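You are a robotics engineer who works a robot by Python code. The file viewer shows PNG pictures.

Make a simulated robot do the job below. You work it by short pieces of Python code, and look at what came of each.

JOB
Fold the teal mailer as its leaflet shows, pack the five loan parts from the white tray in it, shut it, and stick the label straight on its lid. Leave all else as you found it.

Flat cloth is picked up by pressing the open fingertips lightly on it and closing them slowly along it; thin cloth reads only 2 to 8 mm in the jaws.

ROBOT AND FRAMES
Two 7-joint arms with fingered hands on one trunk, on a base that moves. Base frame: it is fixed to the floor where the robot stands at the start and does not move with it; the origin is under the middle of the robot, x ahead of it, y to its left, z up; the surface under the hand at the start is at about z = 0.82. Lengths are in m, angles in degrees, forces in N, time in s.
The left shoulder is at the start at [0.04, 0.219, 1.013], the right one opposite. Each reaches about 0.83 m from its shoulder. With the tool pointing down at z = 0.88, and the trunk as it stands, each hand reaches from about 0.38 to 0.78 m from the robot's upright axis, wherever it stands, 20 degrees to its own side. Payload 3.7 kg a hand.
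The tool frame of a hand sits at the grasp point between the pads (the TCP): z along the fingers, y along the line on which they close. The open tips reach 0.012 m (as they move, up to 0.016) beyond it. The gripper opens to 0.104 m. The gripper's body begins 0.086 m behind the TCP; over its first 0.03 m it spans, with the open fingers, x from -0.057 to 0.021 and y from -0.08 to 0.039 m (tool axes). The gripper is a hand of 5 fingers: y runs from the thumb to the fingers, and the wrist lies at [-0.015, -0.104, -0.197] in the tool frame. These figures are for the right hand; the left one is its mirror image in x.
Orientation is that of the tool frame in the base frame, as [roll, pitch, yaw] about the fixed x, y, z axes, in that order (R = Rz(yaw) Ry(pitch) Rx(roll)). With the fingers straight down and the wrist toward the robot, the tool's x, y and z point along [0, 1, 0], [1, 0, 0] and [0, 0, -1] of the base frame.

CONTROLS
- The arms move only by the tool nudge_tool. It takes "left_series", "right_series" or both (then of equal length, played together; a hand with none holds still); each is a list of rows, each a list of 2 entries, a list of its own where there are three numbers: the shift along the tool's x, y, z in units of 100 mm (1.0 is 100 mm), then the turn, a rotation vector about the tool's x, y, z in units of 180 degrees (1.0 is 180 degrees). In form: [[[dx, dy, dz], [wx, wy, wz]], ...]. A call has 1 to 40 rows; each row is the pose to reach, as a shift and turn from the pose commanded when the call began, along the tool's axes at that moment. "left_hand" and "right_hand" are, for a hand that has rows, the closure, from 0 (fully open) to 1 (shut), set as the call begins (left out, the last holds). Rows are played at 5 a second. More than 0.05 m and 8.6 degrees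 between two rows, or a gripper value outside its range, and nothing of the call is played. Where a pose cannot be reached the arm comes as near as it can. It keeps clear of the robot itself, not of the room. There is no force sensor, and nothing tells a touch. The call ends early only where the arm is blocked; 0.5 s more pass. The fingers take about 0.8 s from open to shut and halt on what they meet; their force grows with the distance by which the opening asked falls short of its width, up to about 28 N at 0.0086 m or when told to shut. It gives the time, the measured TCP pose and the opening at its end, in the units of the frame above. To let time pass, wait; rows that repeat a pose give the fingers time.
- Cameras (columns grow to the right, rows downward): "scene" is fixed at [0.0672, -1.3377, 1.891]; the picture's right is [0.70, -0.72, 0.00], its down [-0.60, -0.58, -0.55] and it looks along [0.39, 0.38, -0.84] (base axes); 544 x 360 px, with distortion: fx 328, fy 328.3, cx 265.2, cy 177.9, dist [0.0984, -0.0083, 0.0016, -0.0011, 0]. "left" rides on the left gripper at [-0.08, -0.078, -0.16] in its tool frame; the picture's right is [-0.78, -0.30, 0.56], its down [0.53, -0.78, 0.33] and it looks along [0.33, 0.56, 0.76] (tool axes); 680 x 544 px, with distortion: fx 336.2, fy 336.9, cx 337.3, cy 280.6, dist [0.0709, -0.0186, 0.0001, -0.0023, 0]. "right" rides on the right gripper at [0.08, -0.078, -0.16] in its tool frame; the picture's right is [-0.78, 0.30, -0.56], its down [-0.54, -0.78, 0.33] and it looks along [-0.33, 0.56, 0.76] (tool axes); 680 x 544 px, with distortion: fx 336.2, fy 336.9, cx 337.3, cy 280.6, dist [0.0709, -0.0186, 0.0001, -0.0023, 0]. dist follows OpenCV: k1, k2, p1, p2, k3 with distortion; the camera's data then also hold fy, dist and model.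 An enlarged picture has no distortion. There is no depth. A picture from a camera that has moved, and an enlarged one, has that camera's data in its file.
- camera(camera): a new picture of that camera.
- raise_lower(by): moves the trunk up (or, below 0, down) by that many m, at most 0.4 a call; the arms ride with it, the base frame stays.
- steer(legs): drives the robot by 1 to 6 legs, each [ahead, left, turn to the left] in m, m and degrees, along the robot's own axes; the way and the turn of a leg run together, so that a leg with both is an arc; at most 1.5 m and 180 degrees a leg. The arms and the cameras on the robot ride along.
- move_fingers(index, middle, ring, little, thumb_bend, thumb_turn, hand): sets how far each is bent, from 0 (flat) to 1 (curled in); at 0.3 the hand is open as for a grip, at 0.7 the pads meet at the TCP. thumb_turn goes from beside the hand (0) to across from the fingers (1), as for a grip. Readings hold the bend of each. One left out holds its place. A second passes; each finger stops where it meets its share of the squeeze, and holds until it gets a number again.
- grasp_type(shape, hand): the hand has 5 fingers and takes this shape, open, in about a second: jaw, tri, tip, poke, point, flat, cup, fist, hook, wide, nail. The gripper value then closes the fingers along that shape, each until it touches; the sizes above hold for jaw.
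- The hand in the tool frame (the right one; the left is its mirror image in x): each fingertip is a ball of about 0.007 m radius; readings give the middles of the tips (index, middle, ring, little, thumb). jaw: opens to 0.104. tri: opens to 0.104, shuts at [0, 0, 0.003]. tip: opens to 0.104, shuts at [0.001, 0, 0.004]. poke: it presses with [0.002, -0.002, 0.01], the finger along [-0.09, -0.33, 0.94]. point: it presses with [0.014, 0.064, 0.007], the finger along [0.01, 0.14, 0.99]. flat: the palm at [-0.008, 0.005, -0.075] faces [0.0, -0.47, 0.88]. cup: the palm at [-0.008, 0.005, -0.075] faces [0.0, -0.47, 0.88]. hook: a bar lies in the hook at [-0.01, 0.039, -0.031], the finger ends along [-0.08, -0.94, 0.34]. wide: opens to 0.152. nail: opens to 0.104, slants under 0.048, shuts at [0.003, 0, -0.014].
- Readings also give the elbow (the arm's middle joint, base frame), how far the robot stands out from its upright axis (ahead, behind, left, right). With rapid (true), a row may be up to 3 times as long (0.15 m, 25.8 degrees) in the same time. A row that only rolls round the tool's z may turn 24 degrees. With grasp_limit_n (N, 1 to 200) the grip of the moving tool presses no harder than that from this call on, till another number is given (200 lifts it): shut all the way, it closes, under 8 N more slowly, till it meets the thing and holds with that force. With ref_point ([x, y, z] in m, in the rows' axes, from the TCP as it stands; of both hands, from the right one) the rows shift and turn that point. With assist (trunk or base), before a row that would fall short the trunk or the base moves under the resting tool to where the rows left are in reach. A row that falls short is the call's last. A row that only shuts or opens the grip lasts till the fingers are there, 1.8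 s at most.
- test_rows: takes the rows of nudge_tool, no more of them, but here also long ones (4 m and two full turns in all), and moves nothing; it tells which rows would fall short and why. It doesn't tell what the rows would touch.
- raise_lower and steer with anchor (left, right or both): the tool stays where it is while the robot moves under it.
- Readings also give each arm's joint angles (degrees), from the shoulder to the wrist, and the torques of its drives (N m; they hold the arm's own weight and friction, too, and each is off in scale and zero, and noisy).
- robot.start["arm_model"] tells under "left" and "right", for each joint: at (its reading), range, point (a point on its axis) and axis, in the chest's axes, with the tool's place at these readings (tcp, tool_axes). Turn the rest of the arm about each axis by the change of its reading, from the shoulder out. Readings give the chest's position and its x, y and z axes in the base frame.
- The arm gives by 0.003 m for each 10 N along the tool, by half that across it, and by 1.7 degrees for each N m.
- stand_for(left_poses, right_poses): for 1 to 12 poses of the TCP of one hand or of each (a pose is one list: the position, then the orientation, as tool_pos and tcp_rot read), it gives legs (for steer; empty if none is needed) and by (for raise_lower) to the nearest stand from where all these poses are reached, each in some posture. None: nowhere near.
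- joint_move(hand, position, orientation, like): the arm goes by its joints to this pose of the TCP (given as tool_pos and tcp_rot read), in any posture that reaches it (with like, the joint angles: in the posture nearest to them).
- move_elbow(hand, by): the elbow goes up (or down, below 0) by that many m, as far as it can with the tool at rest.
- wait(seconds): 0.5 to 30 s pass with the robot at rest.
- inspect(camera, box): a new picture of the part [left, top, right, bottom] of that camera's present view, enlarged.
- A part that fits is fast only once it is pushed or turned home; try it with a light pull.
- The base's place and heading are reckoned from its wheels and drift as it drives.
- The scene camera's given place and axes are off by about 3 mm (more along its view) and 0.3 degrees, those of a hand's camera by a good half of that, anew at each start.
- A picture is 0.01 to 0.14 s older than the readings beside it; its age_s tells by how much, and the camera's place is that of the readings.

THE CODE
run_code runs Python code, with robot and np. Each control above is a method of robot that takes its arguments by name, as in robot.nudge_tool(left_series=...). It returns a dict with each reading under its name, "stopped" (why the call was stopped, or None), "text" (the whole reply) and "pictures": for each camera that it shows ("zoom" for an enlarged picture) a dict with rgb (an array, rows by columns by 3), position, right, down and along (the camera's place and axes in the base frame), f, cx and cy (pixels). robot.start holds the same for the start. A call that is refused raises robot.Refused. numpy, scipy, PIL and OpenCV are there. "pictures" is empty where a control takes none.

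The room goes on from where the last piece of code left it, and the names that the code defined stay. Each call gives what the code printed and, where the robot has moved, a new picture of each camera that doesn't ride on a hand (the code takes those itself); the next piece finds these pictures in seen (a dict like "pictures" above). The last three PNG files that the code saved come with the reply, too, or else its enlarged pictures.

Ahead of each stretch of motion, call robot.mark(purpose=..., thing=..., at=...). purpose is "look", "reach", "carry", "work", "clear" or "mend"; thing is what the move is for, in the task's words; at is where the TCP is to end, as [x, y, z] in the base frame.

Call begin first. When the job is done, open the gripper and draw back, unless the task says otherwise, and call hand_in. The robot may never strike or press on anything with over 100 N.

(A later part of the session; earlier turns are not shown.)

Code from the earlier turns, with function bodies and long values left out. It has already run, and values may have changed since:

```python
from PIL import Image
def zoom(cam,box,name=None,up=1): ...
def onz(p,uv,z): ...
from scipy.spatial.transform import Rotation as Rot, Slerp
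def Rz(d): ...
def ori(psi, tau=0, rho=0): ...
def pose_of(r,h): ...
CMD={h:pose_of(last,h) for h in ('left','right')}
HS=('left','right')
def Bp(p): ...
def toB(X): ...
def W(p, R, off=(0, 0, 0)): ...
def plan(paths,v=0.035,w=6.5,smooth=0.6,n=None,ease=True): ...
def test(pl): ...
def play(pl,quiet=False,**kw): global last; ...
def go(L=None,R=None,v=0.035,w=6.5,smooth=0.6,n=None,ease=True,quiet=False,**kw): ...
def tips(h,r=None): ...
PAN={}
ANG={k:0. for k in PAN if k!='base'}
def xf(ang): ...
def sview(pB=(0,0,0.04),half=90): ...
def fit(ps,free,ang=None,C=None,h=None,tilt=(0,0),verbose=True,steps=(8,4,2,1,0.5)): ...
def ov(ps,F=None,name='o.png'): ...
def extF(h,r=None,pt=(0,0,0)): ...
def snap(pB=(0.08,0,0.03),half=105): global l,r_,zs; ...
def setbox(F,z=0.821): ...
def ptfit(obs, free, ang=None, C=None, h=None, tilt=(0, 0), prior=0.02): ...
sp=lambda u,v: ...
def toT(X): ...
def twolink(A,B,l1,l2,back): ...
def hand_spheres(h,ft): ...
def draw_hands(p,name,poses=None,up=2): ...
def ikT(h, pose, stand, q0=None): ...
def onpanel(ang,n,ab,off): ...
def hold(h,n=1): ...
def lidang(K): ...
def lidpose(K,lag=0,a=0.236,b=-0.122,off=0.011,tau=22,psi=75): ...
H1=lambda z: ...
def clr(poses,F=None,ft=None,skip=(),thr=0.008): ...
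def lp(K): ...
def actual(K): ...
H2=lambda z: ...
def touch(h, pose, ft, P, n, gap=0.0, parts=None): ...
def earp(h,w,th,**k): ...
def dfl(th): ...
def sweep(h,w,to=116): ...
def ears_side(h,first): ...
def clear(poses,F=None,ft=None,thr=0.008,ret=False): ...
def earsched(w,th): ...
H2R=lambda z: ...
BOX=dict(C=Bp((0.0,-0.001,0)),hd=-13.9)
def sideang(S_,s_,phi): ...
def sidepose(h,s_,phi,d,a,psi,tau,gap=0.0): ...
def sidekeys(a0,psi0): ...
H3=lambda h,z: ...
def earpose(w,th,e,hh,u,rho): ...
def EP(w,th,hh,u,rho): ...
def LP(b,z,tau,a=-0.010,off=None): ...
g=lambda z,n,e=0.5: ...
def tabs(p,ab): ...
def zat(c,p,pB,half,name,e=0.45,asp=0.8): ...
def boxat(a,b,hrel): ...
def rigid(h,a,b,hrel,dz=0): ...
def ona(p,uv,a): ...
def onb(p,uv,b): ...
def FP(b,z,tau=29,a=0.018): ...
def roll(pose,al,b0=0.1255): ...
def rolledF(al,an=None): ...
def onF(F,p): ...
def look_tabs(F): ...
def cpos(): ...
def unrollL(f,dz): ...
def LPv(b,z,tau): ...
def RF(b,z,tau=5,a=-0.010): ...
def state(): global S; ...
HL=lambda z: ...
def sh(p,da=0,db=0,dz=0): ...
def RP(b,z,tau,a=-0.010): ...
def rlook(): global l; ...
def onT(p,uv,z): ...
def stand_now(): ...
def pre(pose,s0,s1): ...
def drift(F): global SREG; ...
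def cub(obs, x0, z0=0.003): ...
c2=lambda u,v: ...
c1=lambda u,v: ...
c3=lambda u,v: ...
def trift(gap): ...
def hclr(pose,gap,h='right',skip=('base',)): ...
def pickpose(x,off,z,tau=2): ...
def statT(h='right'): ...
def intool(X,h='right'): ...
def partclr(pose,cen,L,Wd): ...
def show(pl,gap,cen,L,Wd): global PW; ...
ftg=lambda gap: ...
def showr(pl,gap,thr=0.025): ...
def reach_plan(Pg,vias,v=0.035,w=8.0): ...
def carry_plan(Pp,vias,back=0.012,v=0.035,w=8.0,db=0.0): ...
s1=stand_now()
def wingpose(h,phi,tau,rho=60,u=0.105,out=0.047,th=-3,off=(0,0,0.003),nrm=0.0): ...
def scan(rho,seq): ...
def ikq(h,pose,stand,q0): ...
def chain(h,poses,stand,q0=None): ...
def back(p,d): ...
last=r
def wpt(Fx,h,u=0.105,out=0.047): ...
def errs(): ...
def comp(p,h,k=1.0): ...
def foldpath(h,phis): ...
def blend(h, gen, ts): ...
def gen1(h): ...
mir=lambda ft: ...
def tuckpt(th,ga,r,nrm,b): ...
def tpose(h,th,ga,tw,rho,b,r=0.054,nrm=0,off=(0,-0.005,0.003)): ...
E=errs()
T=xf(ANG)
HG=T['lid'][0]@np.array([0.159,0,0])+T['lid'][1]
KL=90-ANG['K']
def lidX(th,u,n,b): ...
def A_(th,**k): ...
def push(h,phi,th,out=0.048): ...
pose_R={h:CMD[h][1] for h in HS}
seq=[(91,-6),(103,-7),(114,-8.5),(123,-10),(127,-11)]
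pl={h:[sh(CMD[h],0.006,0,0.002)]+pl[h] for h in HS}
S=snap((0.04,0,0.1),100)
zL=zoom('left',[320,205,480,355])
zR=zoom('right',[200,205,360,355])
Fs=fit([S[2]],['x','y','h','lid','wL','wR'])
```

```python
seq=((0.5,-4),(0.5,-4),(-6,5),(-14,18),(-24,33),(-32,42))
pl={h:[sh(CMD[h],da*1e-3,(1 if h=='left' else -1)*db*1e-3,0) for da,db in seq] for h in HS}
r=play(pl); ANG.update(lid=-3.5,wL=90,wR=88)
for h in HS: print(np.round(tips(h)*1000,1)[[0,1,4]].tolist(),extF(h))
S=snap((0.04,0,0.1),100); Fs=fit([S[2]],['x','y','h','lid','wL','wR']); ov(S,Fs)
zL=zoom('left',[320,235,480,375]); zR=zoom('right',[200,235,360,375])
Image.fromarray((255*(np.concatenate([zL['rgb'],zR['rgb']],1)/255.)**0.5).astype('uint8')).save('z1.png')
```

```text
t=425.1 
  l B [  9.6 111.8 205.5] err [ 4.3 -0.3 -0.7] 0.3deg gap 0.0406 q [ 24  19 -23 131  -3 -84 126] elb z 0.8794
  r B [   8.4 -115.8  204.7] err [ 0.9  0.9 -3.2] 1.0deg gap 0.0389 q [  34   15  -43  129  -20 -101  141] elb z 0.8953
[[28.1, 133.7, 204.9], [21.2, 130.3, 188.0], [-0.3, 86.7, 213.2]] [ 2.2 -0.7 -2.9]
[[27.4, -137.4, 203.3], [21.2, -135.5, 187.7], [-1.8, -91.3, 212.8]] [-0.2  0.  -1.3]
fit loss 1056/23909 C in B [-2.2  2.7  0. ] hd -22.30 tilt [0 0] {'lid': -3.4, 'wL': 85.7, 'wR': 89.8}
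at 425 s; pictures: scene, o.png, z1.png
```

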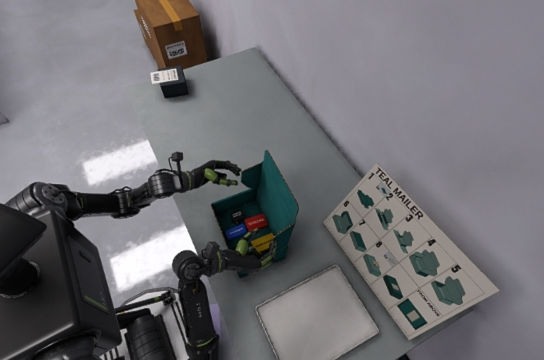

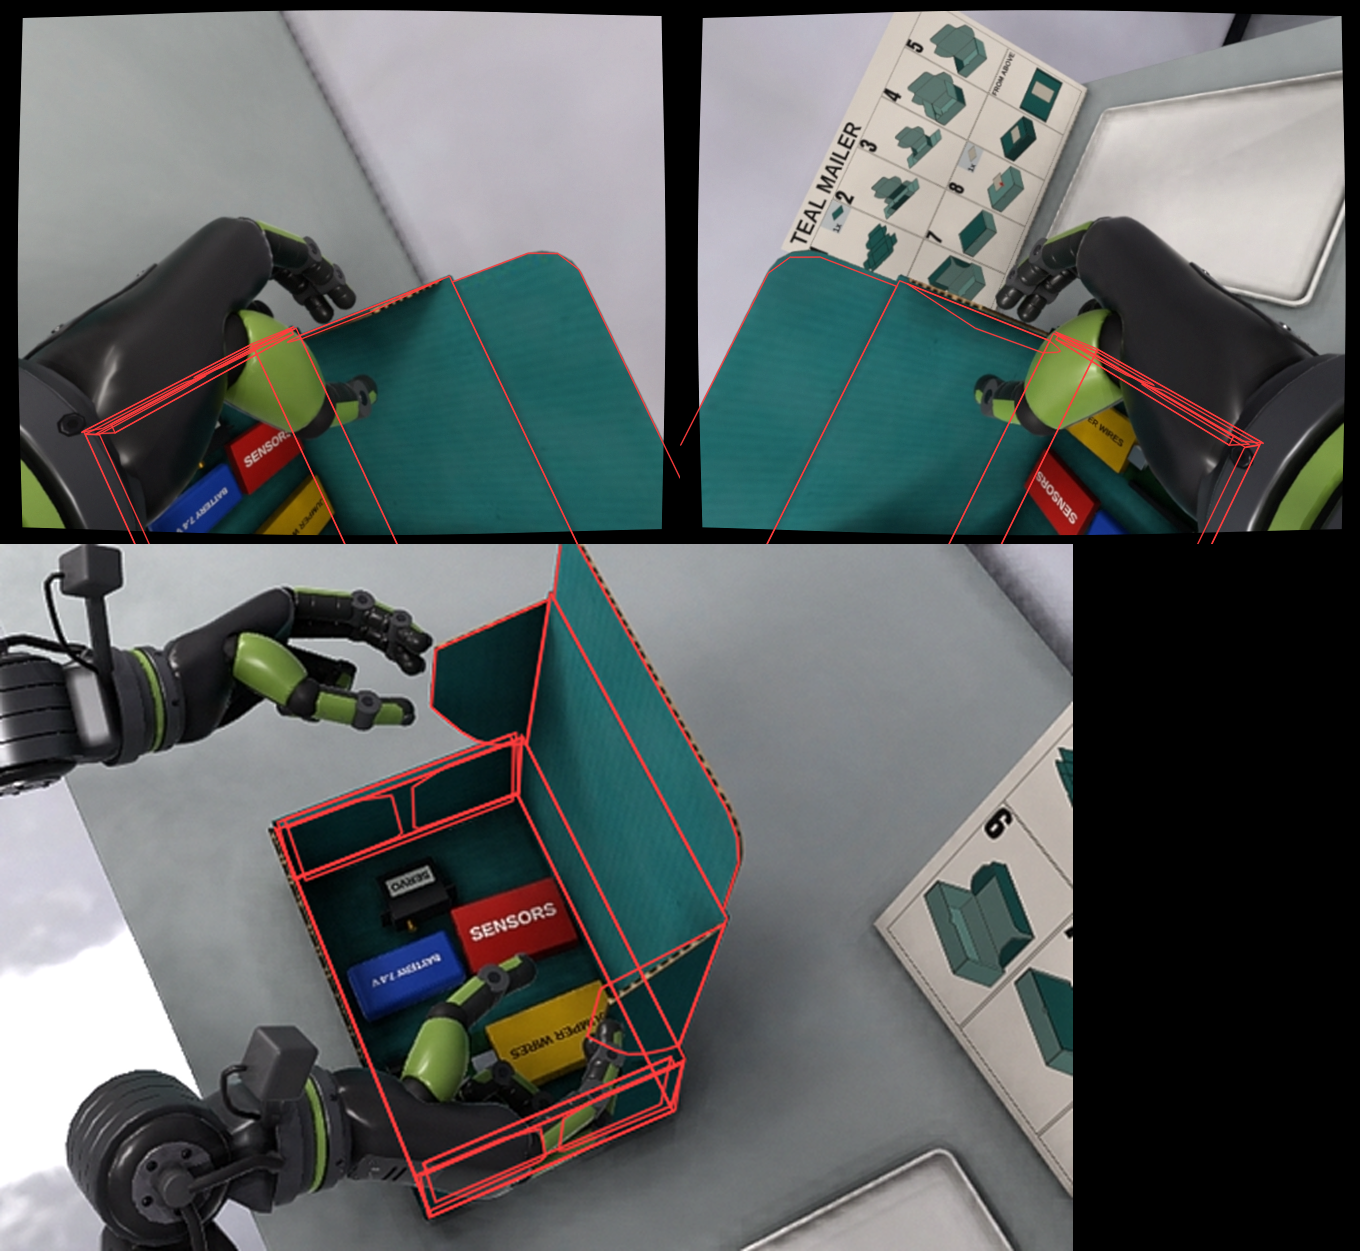

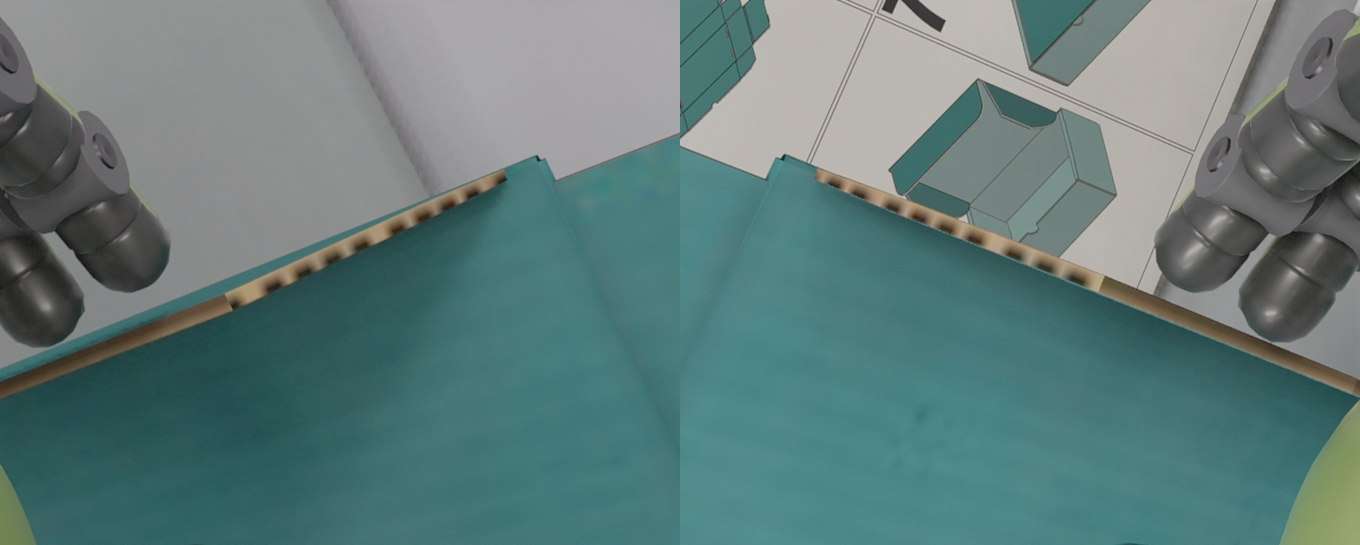

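```python
_=ptfit([(zL,'wL',(287,182.5),(229,302)),(zL,'lid',(318,114),(539,157))],['x','y','z','wL'],prior=0.1)
_=ptfit([(zR,'wR',(287,-182.5),(422,283)),(zR,'lid',(318,-114),(102,157))],['x','y','z','wR'],prior=0.1)
z1=sview((0.05,-0.114,0.21),22); z2=sview((0.05,0.114,0.21),22)
Image.fromarray((255*(np.concatenate([z2['rgb'],z1['rgb']],1)/255.)**0.5).astype('uint8')).save('z2.png')
```

```text
res mm [0. 0.] C in B [ 0.7  1.8 -0.1] hd -21.90 tilt [0 0] {'wL': 85.9}
res mm [0.1 0. ] C in B [-1.  -1.4 -0.1] hd -21.90 tilt [0 0] {'wR': 82.6}
at 425 s; pictures: z2.png
```

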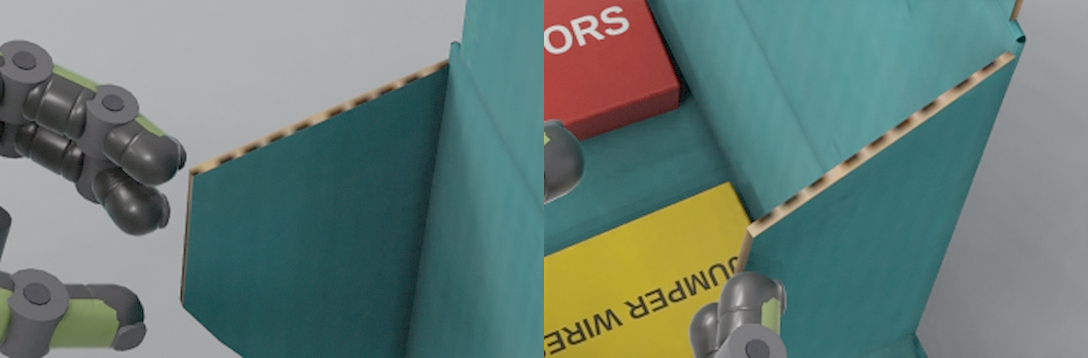

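```python
ANG.update(lid=-3.5,wL=85.5,wR=83,tuck=1.5); TH0=-6.7; BT=-0.07
def tuckpt(th,ga,r,nrm,b):
    t=np.radians(th+ga); C=lidX(th,0.159,0,b); return C+r*np.array([-np.sin(t),0,np.cos(t)])+nrm*np.array([-np.cos(t),0,-np.sin(t)])
def tpose(th,ga,tw,r=0.054,nrm=0,off=(0,0,0.003),b=None): return W(tuckpt(th,ga,r,nrm,BT if b is None else b),ori(0,tw),off)
Lg=tpose(TH0,1.5,5); Lh=sh(Lg,0.002,0,0.045)
shut=[[0.0075,0.006,0.004],[-0.0088,0.006,0.004],[-0.0245,-0.0076,-0.06],[-0.0364,-0.009,-0.065],[0,-0.007,0.003]]
for tau in (-15,-25,-35):
    Rs=W((0.102,-0.104,0.04),ori(0,tau,55)); print(tau,chain('right',[Rs],s1),clr({'right':Rs},ft={'right':shut},thr=0.008,skip=('/e',)))
Rs=W((0.104,-0.104,0.04),ori(0,-25,55))
def sl_(h,P): return Slerp([0,1],Rot.from_matrix([CMD[h][1],P[1]]))
sL,sR=sl_('left',Lh),sl_('right',Rs)
Lw=[(Bp((-0.022,0.10,0.225)),sL(0.1).as_matrix()),(Bp((0.0,0.02,0.32)),sL(0.55).as_matrix()),(Bp((0.06,-0.045,0.345)),sL(0.9).as_matrix()),Lh]
Rw=[(Bp((-0.018,-0.16,0.20)),sR(0.12).as_matrix()),(Bp((0.03,-0.205,0.15)),sR(0.5).as_matrix()),(Bp((0.115,-0.175,0.075)),sR(0.9).as_matrix()),sh(Rs,0.008,0,0)]
pl=plan({'left':Lw,'right':Rw},v=0.032,w=7)
for i in range(len(pl['left'])): print(i,clr({h:pl[h][i] for h in HS},thr=0.02,skip=('/e',),ft={'right':shut} if i>6 else None))
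print(test(pl)[:300])
```

```text
-15 46 q [ 45  24 -33  65  82 -57  22] elb [-0.15 -0.79  0.13] r.thumb/K:-8 r.thumb/sR:-11 r.thumb/iR:-4
-25 42 q [ 53  19 -33  49  89 -68  12] elb [-0.12 -0.77  0.16] r.thumb/K:-6 r.thumb/sR:-6 r.thumb/iR:1
-35 15 q [ 66  10 -30  17  88 -80  -5] elb [-0.07 -0.71  0.22] r.thumb/K:-1 r.thumb/sR:-1 r.thumb/iR:6
0 l.index/wL:12 l.middle/wL:16
1 
2 
3 
4 
5 
6 
7 
8 
9 
10 
11 
12 
13 
14 r.thumb/K:8 r.thumb/sR:8 r.thumb/rR:18 r.thumb/iR:16
15 r.thumb/K:2 r.thumb/lid:17 r.thumb/sR:3 r.thumb/rR:19 r.thumb/iR:10 r.thumb/wR:18 r.little/table:15
every row is in reach
left fingertips at the last pose, as now bent (base frame): [[0.468, -1.101, 1.157], [0.474, -1.084, 1.158], [0.444, -1.054, 1.213], [0.447, -1.044, 1.22], [0.42, -1.072, 1.153]]
right fingertips at the last pose, as now bent (base frame): [[0.46, -1.105, 0.856], [0.456, -1.114
at 425 s; pictures: scene
```

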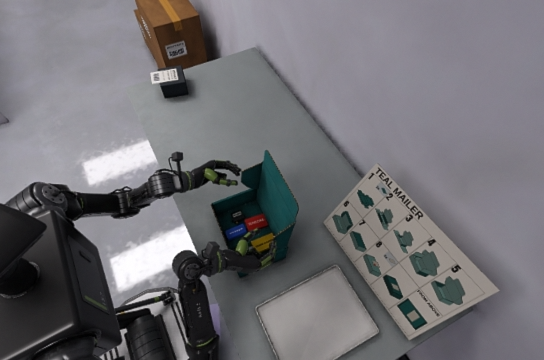

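```python
Rw[-1]=sh(Rs,0.012,0,0)
pl=plan({'left':Lw,'right':Rw},v=0.032,w=7)
robot.mark(purpose='reach',thing='tuck flap',at=list(map(float,Lh[0])))
r=play(pl,right_hand=0.97)
for h in HS: print(np.round(tips(h)*1000,1)[[0,1,4]].tolist(),extF(h))
S=snap((0.04,0,0.1),100); F=fit(S[:2],['x','y','h','lid','tuck']); ov(S,F); Fs=fit([S[2]],['x','y','h','lid','tuck']); FL_=fit([S[0]],['x','y','lid','tuck']); FR_=fit([S[1]],['x','y','h','lid'])
```

```text
t=429.6 
  l B [112.3 -72.2 338. ] err [ 1.7 -2.2 -0.6] 0.2deg gap 0.0406 q [100  -2 -62  57  50 -90  46] elb z 1.2131
  r B [ 115.4 -104.6   37.8] err [-0.6 -0.6 -2.2] 0.8deg gap 0.0024 q [ 58  20 -45  43  99 -64   9] elb z 1.0045
[[139.3, -81.8, 336.8], [138.7, -63.2, 336.6], [84.8, -71.8, 332.2]] [-1.2  0.9  0.1]
[[121.2, -93.9, 40.6], [121.4, -102.2, 26.2], [106.5, -105.5, 38.7]] [-0.  -1.  -0.3]
fit loss 8909/95431 C in B [ 2.5 -1.3  0. ] hd -20.92 tilt [0 0] {'lid': -3.8, 'tuck': 1.4}
fit loss 1151/22270 C in B [-1.1  2.8  0. ] hd -22.50 tilt [0 0] {'lid': -3.5, 'tuck': 1.5}
fit loss 4419/34790 C in B [ 2.2 -4.9  0. ] hd -21.90 tilt [0 0] {'lid': -2.0, 'tuck': -3.2}
fit loss 4657/60641 C in B [-0.7 -3.5  0. ] hd -22.55 tilt [0 0] {'lid': -4.4}
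at 430 s; pictures: scene, o.png
```

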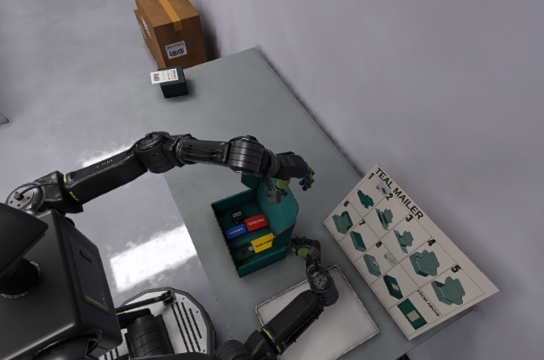

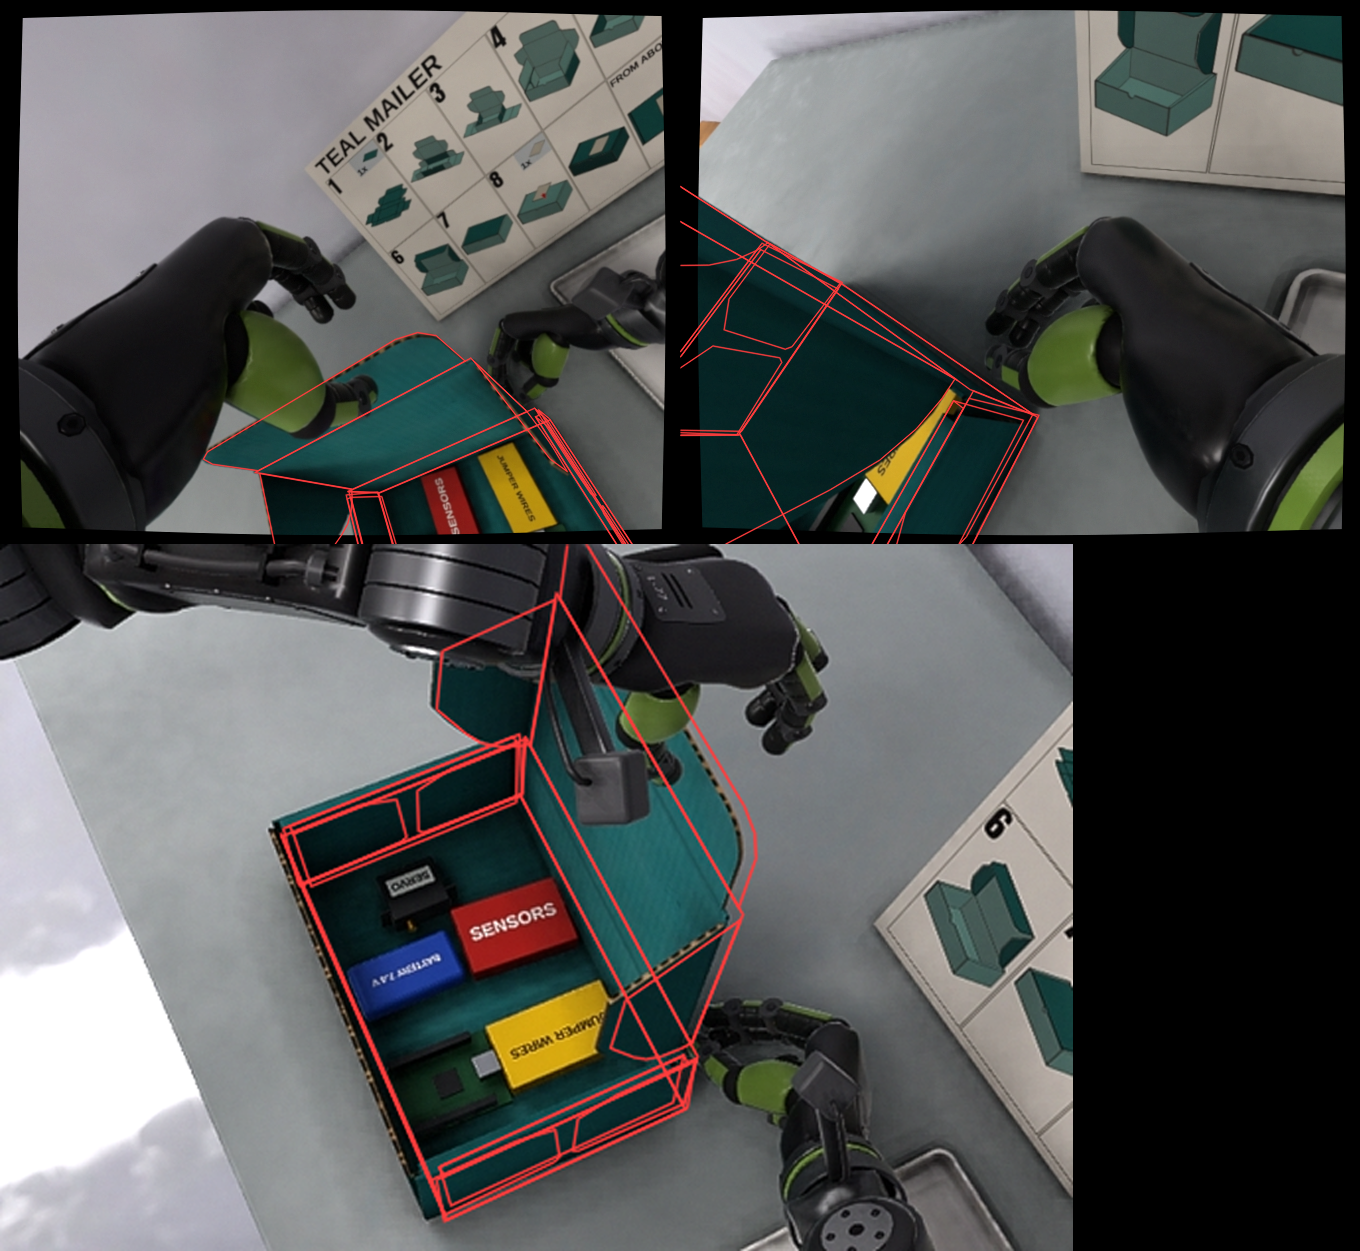

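```python
zR=zoom('right',[270,330,400,440]); zL=zoom('left',[470,340,590,440])
Image.fromarray((255*(np.concatenate([zL['rgb'],zR['rgb']],1)/255.)**0.4).astype('uint8')).save('z1.png')
def tkpt(Fx,r=0.054,b=BT):
    T=xf(Fx[0])['tuck']; return Fx[1]+Rz(Fx[2])@(T[0]@np.array([0.318+r,b,0])+T[1])
for Fx in (F,Fs,FL_): print(np.round(toB(tkpt(Fx))*1000,1))
print(np.round(toB(Lg[0]+Lg[1]@[0,0,0.003])*1000,1))
print(clr({'right':pose_of(last,'right')},F=FR_,thr=0.02,skip=('/e',)))
```

```text
[113.9 -69.4 290.4]
[107.  -68.4 290.6]
[110.  -74.9 290.6]
[108.8 -70.  290.6]
r.thumb/K:6 r.thumb/lid:18 r.thumb/sR:7 r.thumb/iR:13 r.thumb/wR:20 r.middle/table:19 r.ring/table:16 r.little/table:12
at 430 s; pictures: z1.png
```

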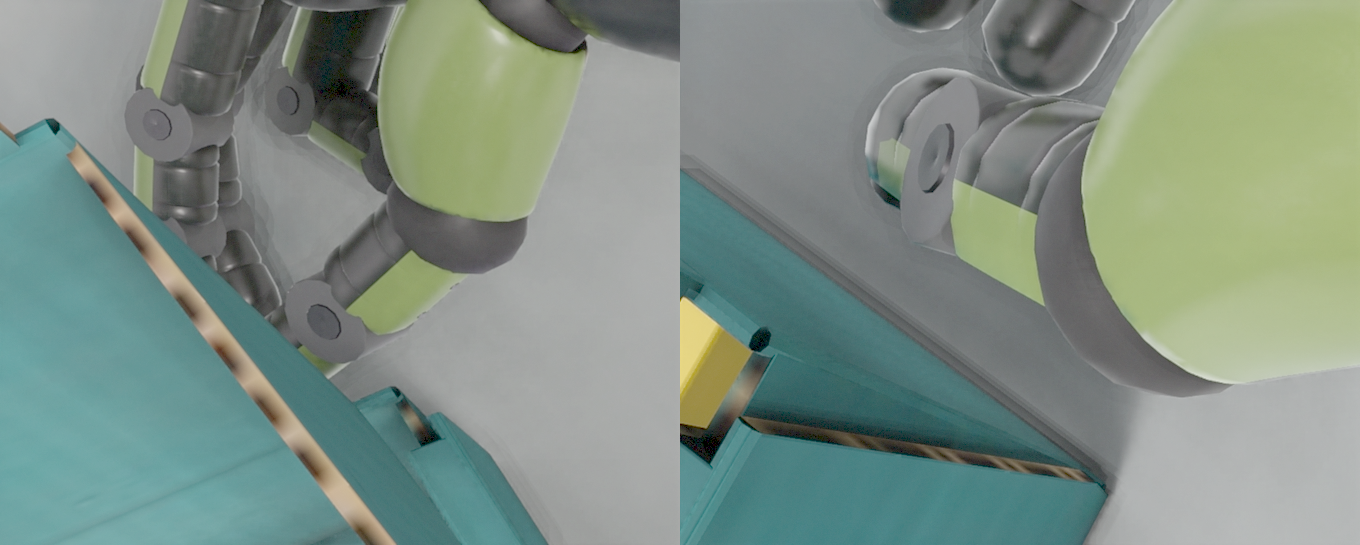

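```python
wall0=onz(zR,np.array([[5.,172],[425,485]]),0.8215); print('wall foot (right cam)',np.round(toB(wall0)*1000,1))
for z in (0.050,0.056,0.062): print(z,'IP disc',np.round(toB(onz(zR,np.array([255.,158]),0.821+z))*1000,1),np.round(toB(onz(zL,np.array([323.,321]),0.821+z))*1000,1),'edge',np.round(toB(onz(zR,np.array([245.,250]),0.821+z-0.008))*1000,1))
E=errs()
Lg=comp(sh(tpose(TH0,1.5,5),0.001,0,0),'left')
seq=[(-6,8,11),(-5.5,18,19),(-5,29,27),(-4.5,40,34),(-4,52,41),(-3.5,64,48),(-3,76,55),(-2.5,86,60)]
fold=[tpose(th,ga,tw) for th,ga,tw in seq]
swing=[tpose(th,ga,60,0.047,-0.008,(0,0.029,0.004)) for th,ga in ((0,90),(10,92),(20,94),(30,96),(40,98),(50,99),(58,99),(66,97),(74,92))]
pl={'left':[Lg]+fold+swing}; print(test(pl)[:600])
for (th,ga),p in zip(((0,90),(30,96),(58,99),(74,92)),[swing[i] for i in (0,3,6,8)]): print(th,np.round(toB(p[0])*1000),clr({'left':p,'right':CMD['right']},F=A_(th,tuck=ga,wL=88,wR=88),thr=0.02,skip=('/e','r.')))
```

```text
wall foot (right cam) [[  80.1  -46.     0.5]
 [  79.6 -123.8    0.5]]
0.05 IP disc [[ 104.1 -110.3   50. ]] [[ 109.8 -115.6   50. ]] edge [[  95.1 -110.1   42. ]]
0.056 IP disc [[ 104.5 -113.8   56. ]] [[ 108.6 -116.    56. ]] edge [[  95.8 -113.5   48. ]]
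0.062 IP disc [[ 104.9 -117.4   62. ]] [[ 107.4 -116.5   62. ]] edge [[  96.5 -116.8   54. ]]
every row is in reach
left fingertips at the last pose, as now bent (base frame): [[0.259, -1.016, 0.897], [0.265, -0.999, 0.898], [0.209, -0.959, 0.897], [0.207, -0.946, 0.9], [0.237, -0.997, 0.85]]
0 [ 20. -70. 223.] l.index/tuck:-2 l.middle/tuck:-2 l.ring/tuck:15
30 [-55. -70. 172.] l.index/tuck:0 l.middle/tuck:-1
58 [-93. -70. 100.] l.thumb/F:10 l.index/tuck:1 l.middle/tuck:1
74 [-105.  -70.   56.] l.index/F:-5 l.middle/F:-5 l.index/tuck:1 l.middle/tuck:1 l.thumb/table:19
at 430 s; pictures: scene
```

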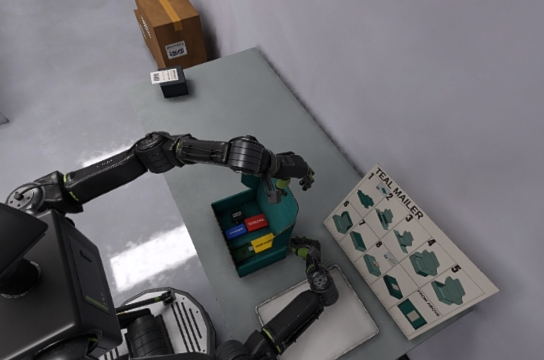

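```python
robot.mark(purpose='reach',thing='tuck flap',at=list(map(float,Lg[0])))
r=go(L=[Lg],R=[sh(CMD['right'],-0.010,0.006,0.002)],v=0.018,quiet=True)
r=play({'left':hold('left',1)},left_hand=1.0,grasp_limit_n=18)
for h in HS: print(np.round(tips(h)*1000,1)[[0,1,4]].tolist(),extF(h))
S=snap((0.04,0,0.1),100); Fs=fit([S[2]],['x','y','h','lid','tuck']); FL_=fit([S[0]],['y','lid','tuck']); ov(S,FL_)
zR=zoom('right',[270,330,400,440]); zL=zoom('left',[280,270,420,390])
Image.fromarray((255*(np.concatenate([zL['rgb'],zR['rgb']],1)/255.)**0.4).astype('uint8')).save('z1.png')
```

```text
t=434.0 
  l B [111.4 -68.9 292.4] err [ 3.6 -1.1 -1.7] 0.1deg gap 0.0001 q [ 97   2 -69  64  52 -87  52] elb z 1.1943
  r B [105.8 -98.7  38.5] err [-0.2 -0.7 -3.5] 0.8deg gap 0.0024 q [ 56  22 -45  49  98 -63  12] elb z 0.9941
[[116.4, -79.1, 288.2], [117.6, -61.8, 290.4], [105.1, -70.1, 290.0]] [-1.6 -0.1  2.6]
[[111.7, -88.0, 41.3], [111.8, -96.4, 26.9], [96.9, -99.6, 39.4]] [ 0.4 -0.3 -0.3]
fit loss 1217/20122 C in B [-0.9  2.6  0. ] hd -22.82 tilt [0 0] {'lid': -3.2, 'tuck': 0.9}
fit loss 5214/46286 C in B [ 0.3 -0.7  0. ] hd -21.90 tilt [0 0] {'lid': -4.3, 'tuck': 0.5}
at 434 s; pictures: scene, o.png, z1.png
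```

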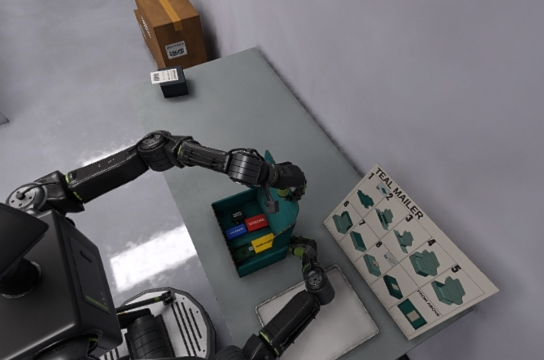

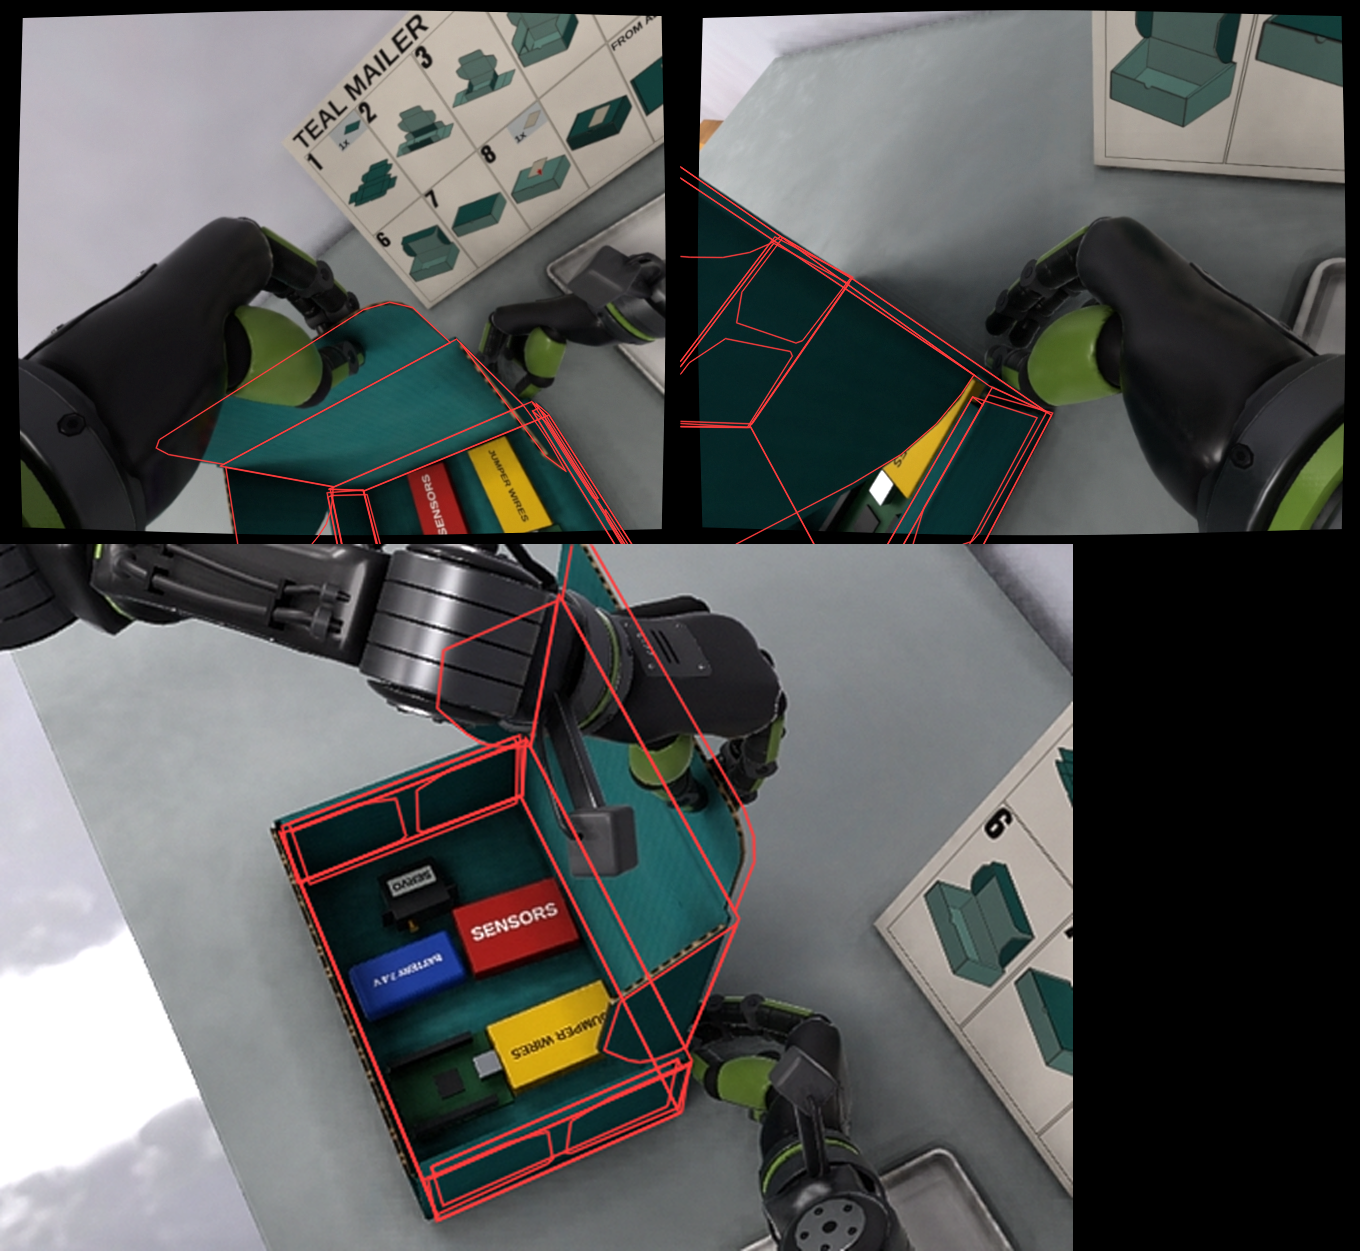

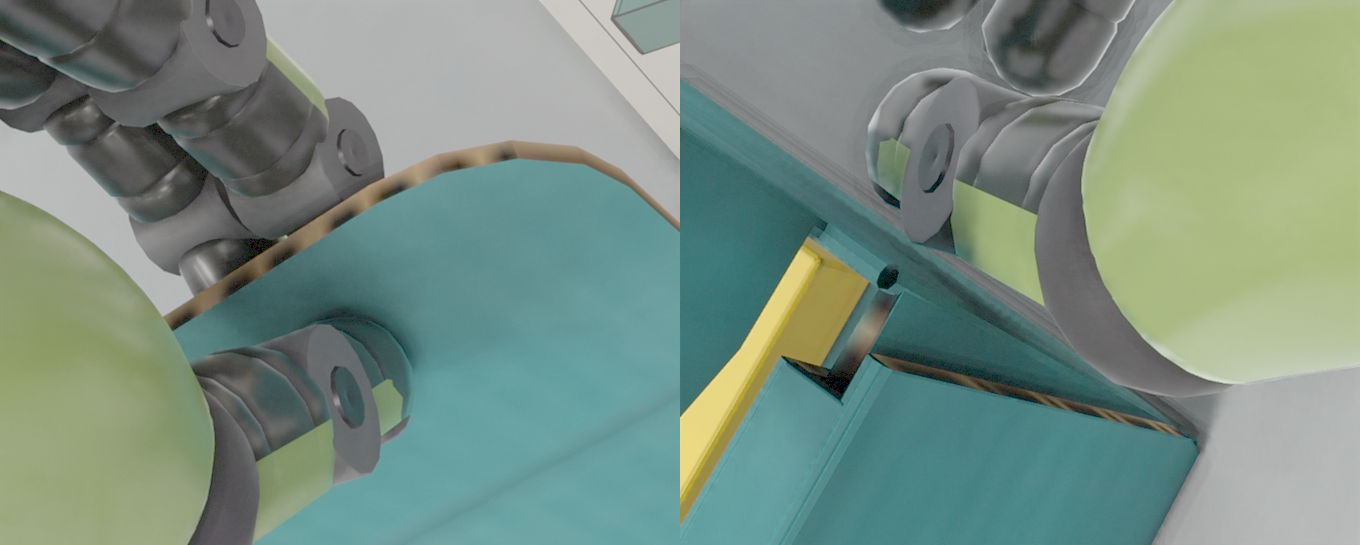

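```python
E=errs()
seq=[(-6.8,5,9,-0.001),(-6.5,14,17,-0.002),(-6,25,25,-0.002),(-5.5,37,33,-0.001),(-5,49,40,0),(-4.5,61,47,0),(-4,73,54,0),(-3.5,82,58,0),(-3.5,86,60,0)]
fold=[comp(sh(tpose(th,ga,tw,r=0.053),0.001,0,dz),'left') for th,ga,tw,dz in seq]
robot.mark(purpose='work',thing='tuck flap',at=list(map(float,fold[-1][0])))
r=play({'left':fold}); ANG.update(tuck=85,lid=0)
for h in HS: print(np.round(tips(h)*1000,1)[[0,1,4]].tolist(),extF(h))
S=snap((0.02,0,0.1),100); Fs=fit([S[2]],['x','y','h','lid','tuck']); FL_=fit([S[0]],['x','y','lid','tuck']); ov(S,Fs)
```

```text
t=436.1 
  l B [ 37.1 -71.1 253.6] err [-0.2 -2.2  5.9] 1.2deg gap 0.0013 q [ 82  15 -96 113 -18 -93  94] elb z 1.1031
  r B [105.1 -98.6  38.9] err [-0.9 -0.6 -3.1] 0.7deg gap 0.0024 q [ 56  22 -45  48  98 -63  12] elb z 0.999
[[44.7, -78.9, 256.9], [45.1, -61.4, 258.0], [36.2, -71.8, 248.2]] [ -1.6   2.3 -11.1]
[[111.0, -87.9, 41.7], [111.1, -96.2, 27.3], [96.2, -99.5, 39.8]] [-0.3 -0.3 -0.3]
fit loss 806/19171 C in B [-0.4  2.   0. ] hd -22.71 tilt [0 0] {'lid': 1.6, 'tuck': 74.2}
fit loss 2487/34437 C in B [ 4.9 -2.   0. ] hd -21.90 tilt [0 0] {'lid': 2.4, 'tuck': 83.9}
at 436 s; pictures: scene, o.png
```

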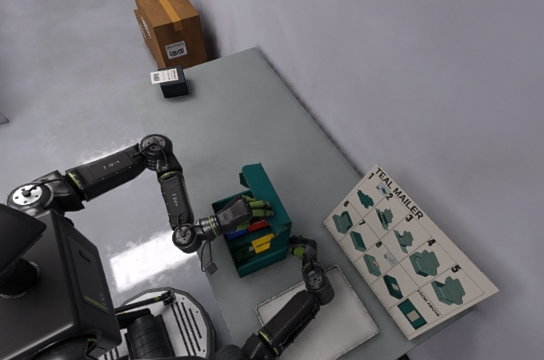

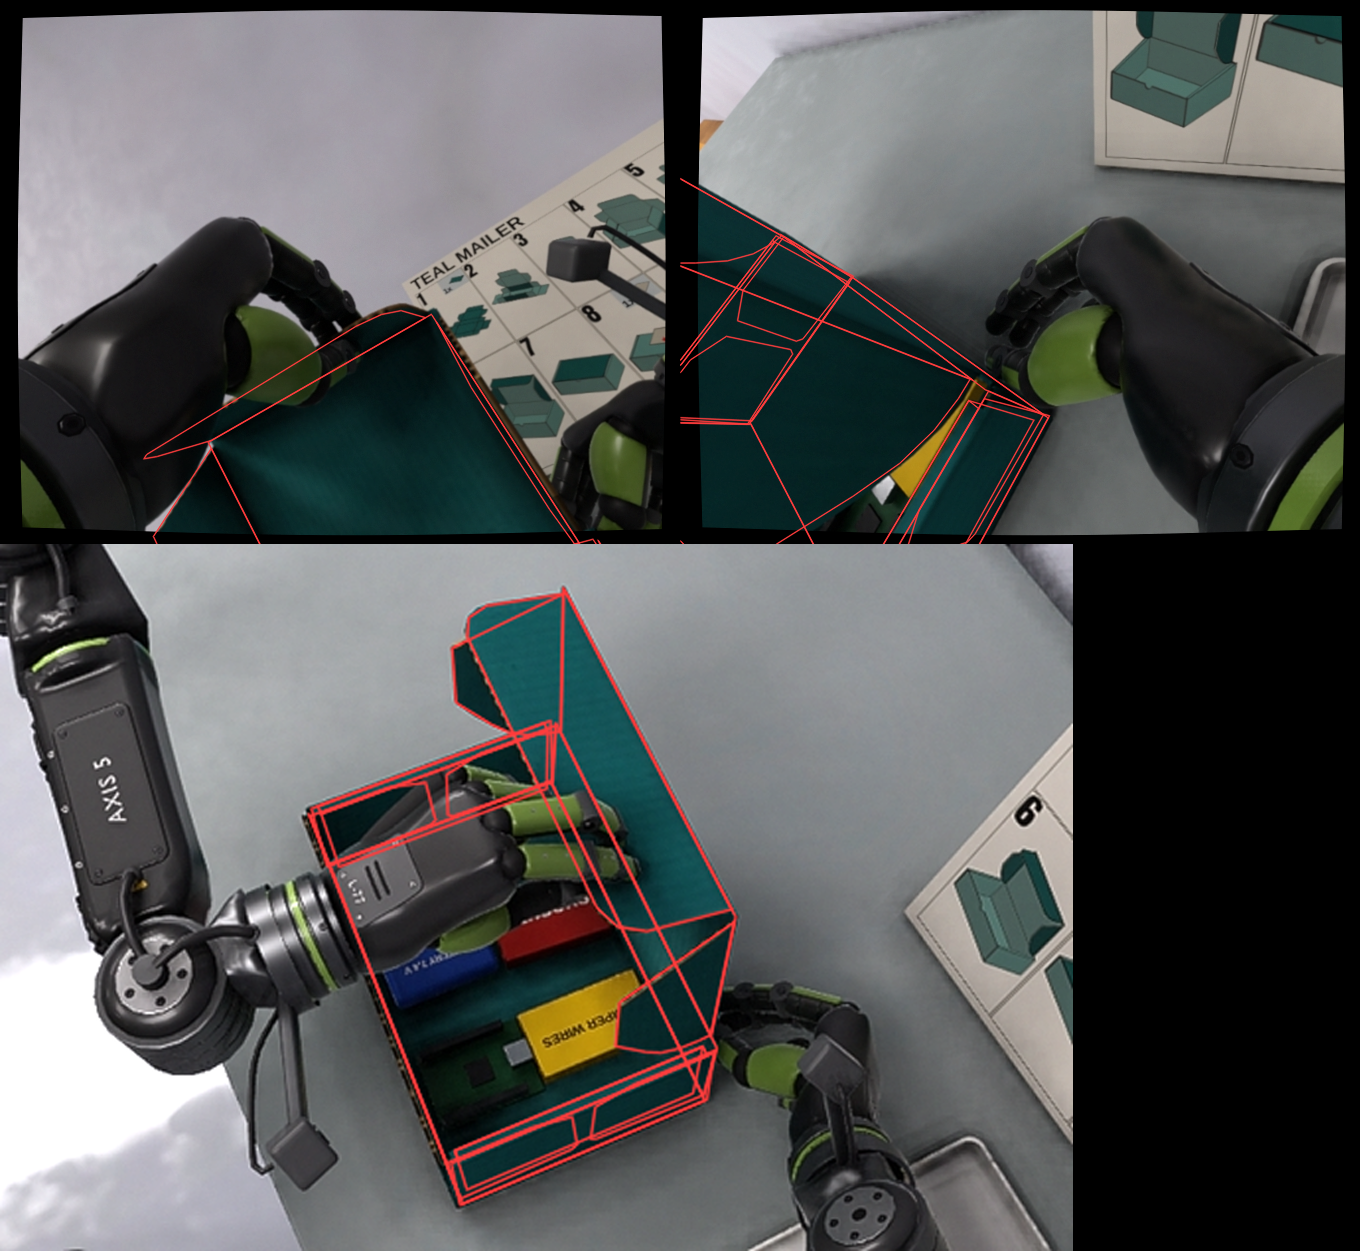

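```python
E0=errs()['left']; E1=Rz(BOX['hd'])@np.array([0.001,-0.002,0.002])
def fp(th,ga,yf=0.0285,k=1.0,r=0.048,tw=60):
    p=tpose(th,ga,tw,r,-0.008,(0,yf,0.004)); return (p[0]-(E0*(1-k)+E1*k),p[1])
print(np.round((fp(-1.5,77,0.006,0)[0]-CMD['left'][0])*1000,1))
seq=[(-1.5,79,0.012,0),(-1,82,0.021,0.1),(1,86,0.0285,0.2),(5,89,0.0285,0.3),(11,91,0.0285,0.45),(18,92,0.0285,0.6),(25,93,0.0285,0.7),(32,94,0.0285,0.8),(39,95,0.0285,0.9),(46,96,0.0285,1),(52,96.5,0.0285,1),(55,97,0.0285,1)]
pl={'left':[fp(*s) for s in seq]}
robot.mark(purpose='work',thing='lid',at=list(map(float,pl['left'][-1][0])))
r=play(pl,left_hand=0.62); ANG.update(tuck=96,lid=58,wL=88,wR=88)
for h in HS: print(np.round(tips(h)*1000,1)[[0,1,4]].tolist(),extF(h))
S=snap((-0.02,0,0.1),80); Fs=fit([S[2]],['x','y','h','lid','tuck']); FL_=fit([S[0]],['x','y','lid','tuck']); ov(S,Fs)
```

```text
[1.8 0.4 0.8]
t=439.7 
  l B [-89.8 -68.2 105.6] err [ 3.4 -0.2 -1.2] 0.2deg gap 0.0374 q [  50   16 -102  120  -52 -102   87] elb z 0.9448
  r B [105.5 -98.4  38.6] err [-0.5 -0.4 -3.4] 0.7deg gap 0.0024 q [ 57  22 -45  49  98 -63  12] elb z 0.9948
[[-73.1, -77.2, 125.2], [-72.4, -60.6, 127.3], [-101.5, -68.4, 80.8]] [ 4.  -1.6 -4.2]
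[[111.4, -87.8, 41.4], [111.5, -96.0, 27.0], [96.6, -99.3, 39.5]] [ 0.  -0.1 -0.3]
fit loss 7449/33719 C in B [36.6  4.5  0. ] hd -21.20 tilt [0 0] {'lid': 140.6, 'tuck': 119.2}
fit loss 2014/55639 C in B [-2.7 -5.9  0. ] hd -21.90 tilt [0 0] {'lid': 23.9, 'tuck': 97.0}
at 440 s; pictures: scene, o.png
```

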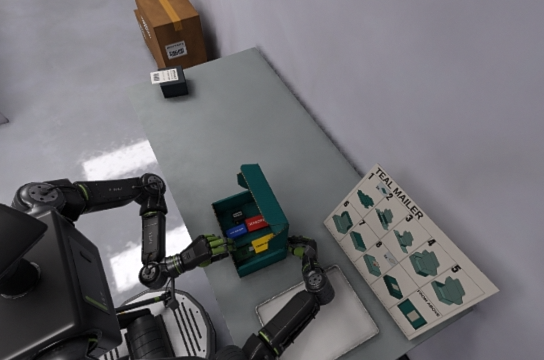

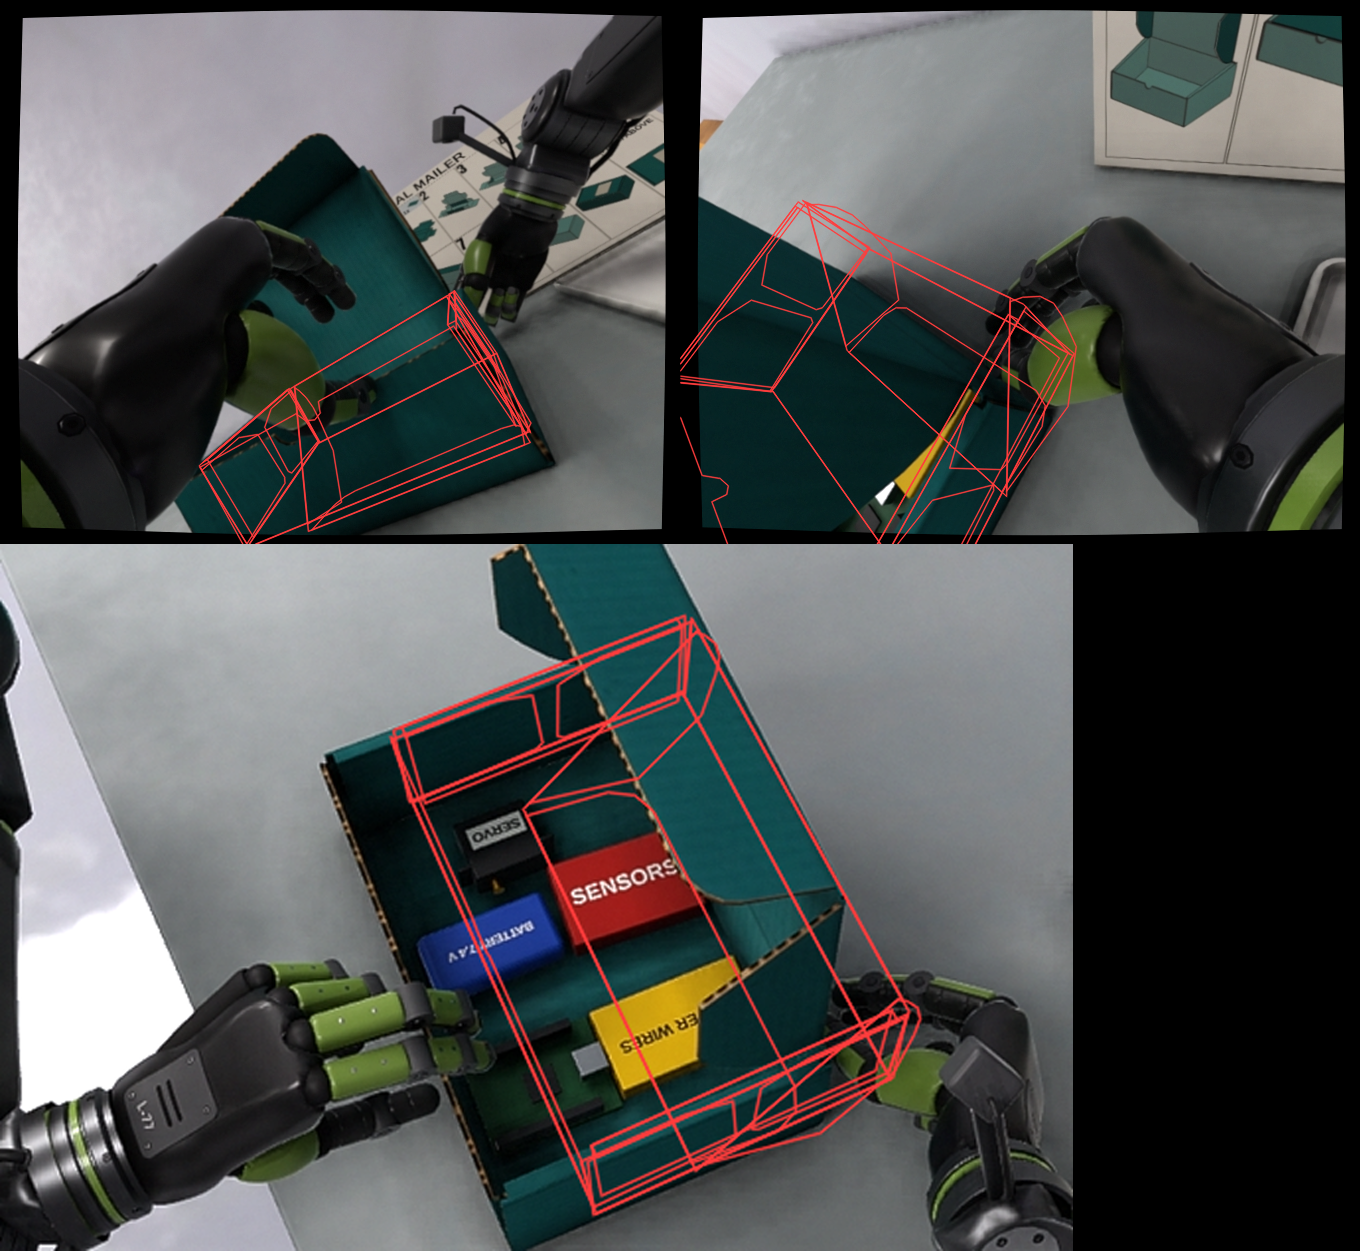

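```python
ANG.update(tuck=65,lid=10,wL=85.5,wR=83)
S=snap((0.02,0,0.1),90); Fs=fit([S[2]],['x','y','h','lid','tuck']); FL_=fit([S[0]],['x','y','lid','tuck']); ov(S,Fs)
zR=zoom('right',[215,355,335,455]); z2=sview((0.075,0.115,0.085),14)
g(zR,'z1.png',0.35); Image.fromarray((255*(z2['rgb']/255.)**0.4).astype('uint8')).resize((1088,716),Image.LANCZOS).save('z2.png')
```

```text
fit loss 569/28056 C in B [2.  2.3 0. ] hd -22.26 tilt [0 0] {'lid': 5.6, 'tuck': 58.1}
fit loss 2014/55683 C in B [-1.5 -3.7  0. ] hd -21.90 tilt [0 0] {'lid': 13.2, 'tuck': 69.0}
at 440 s; pictures: o.png, z1.png, z2.png
```

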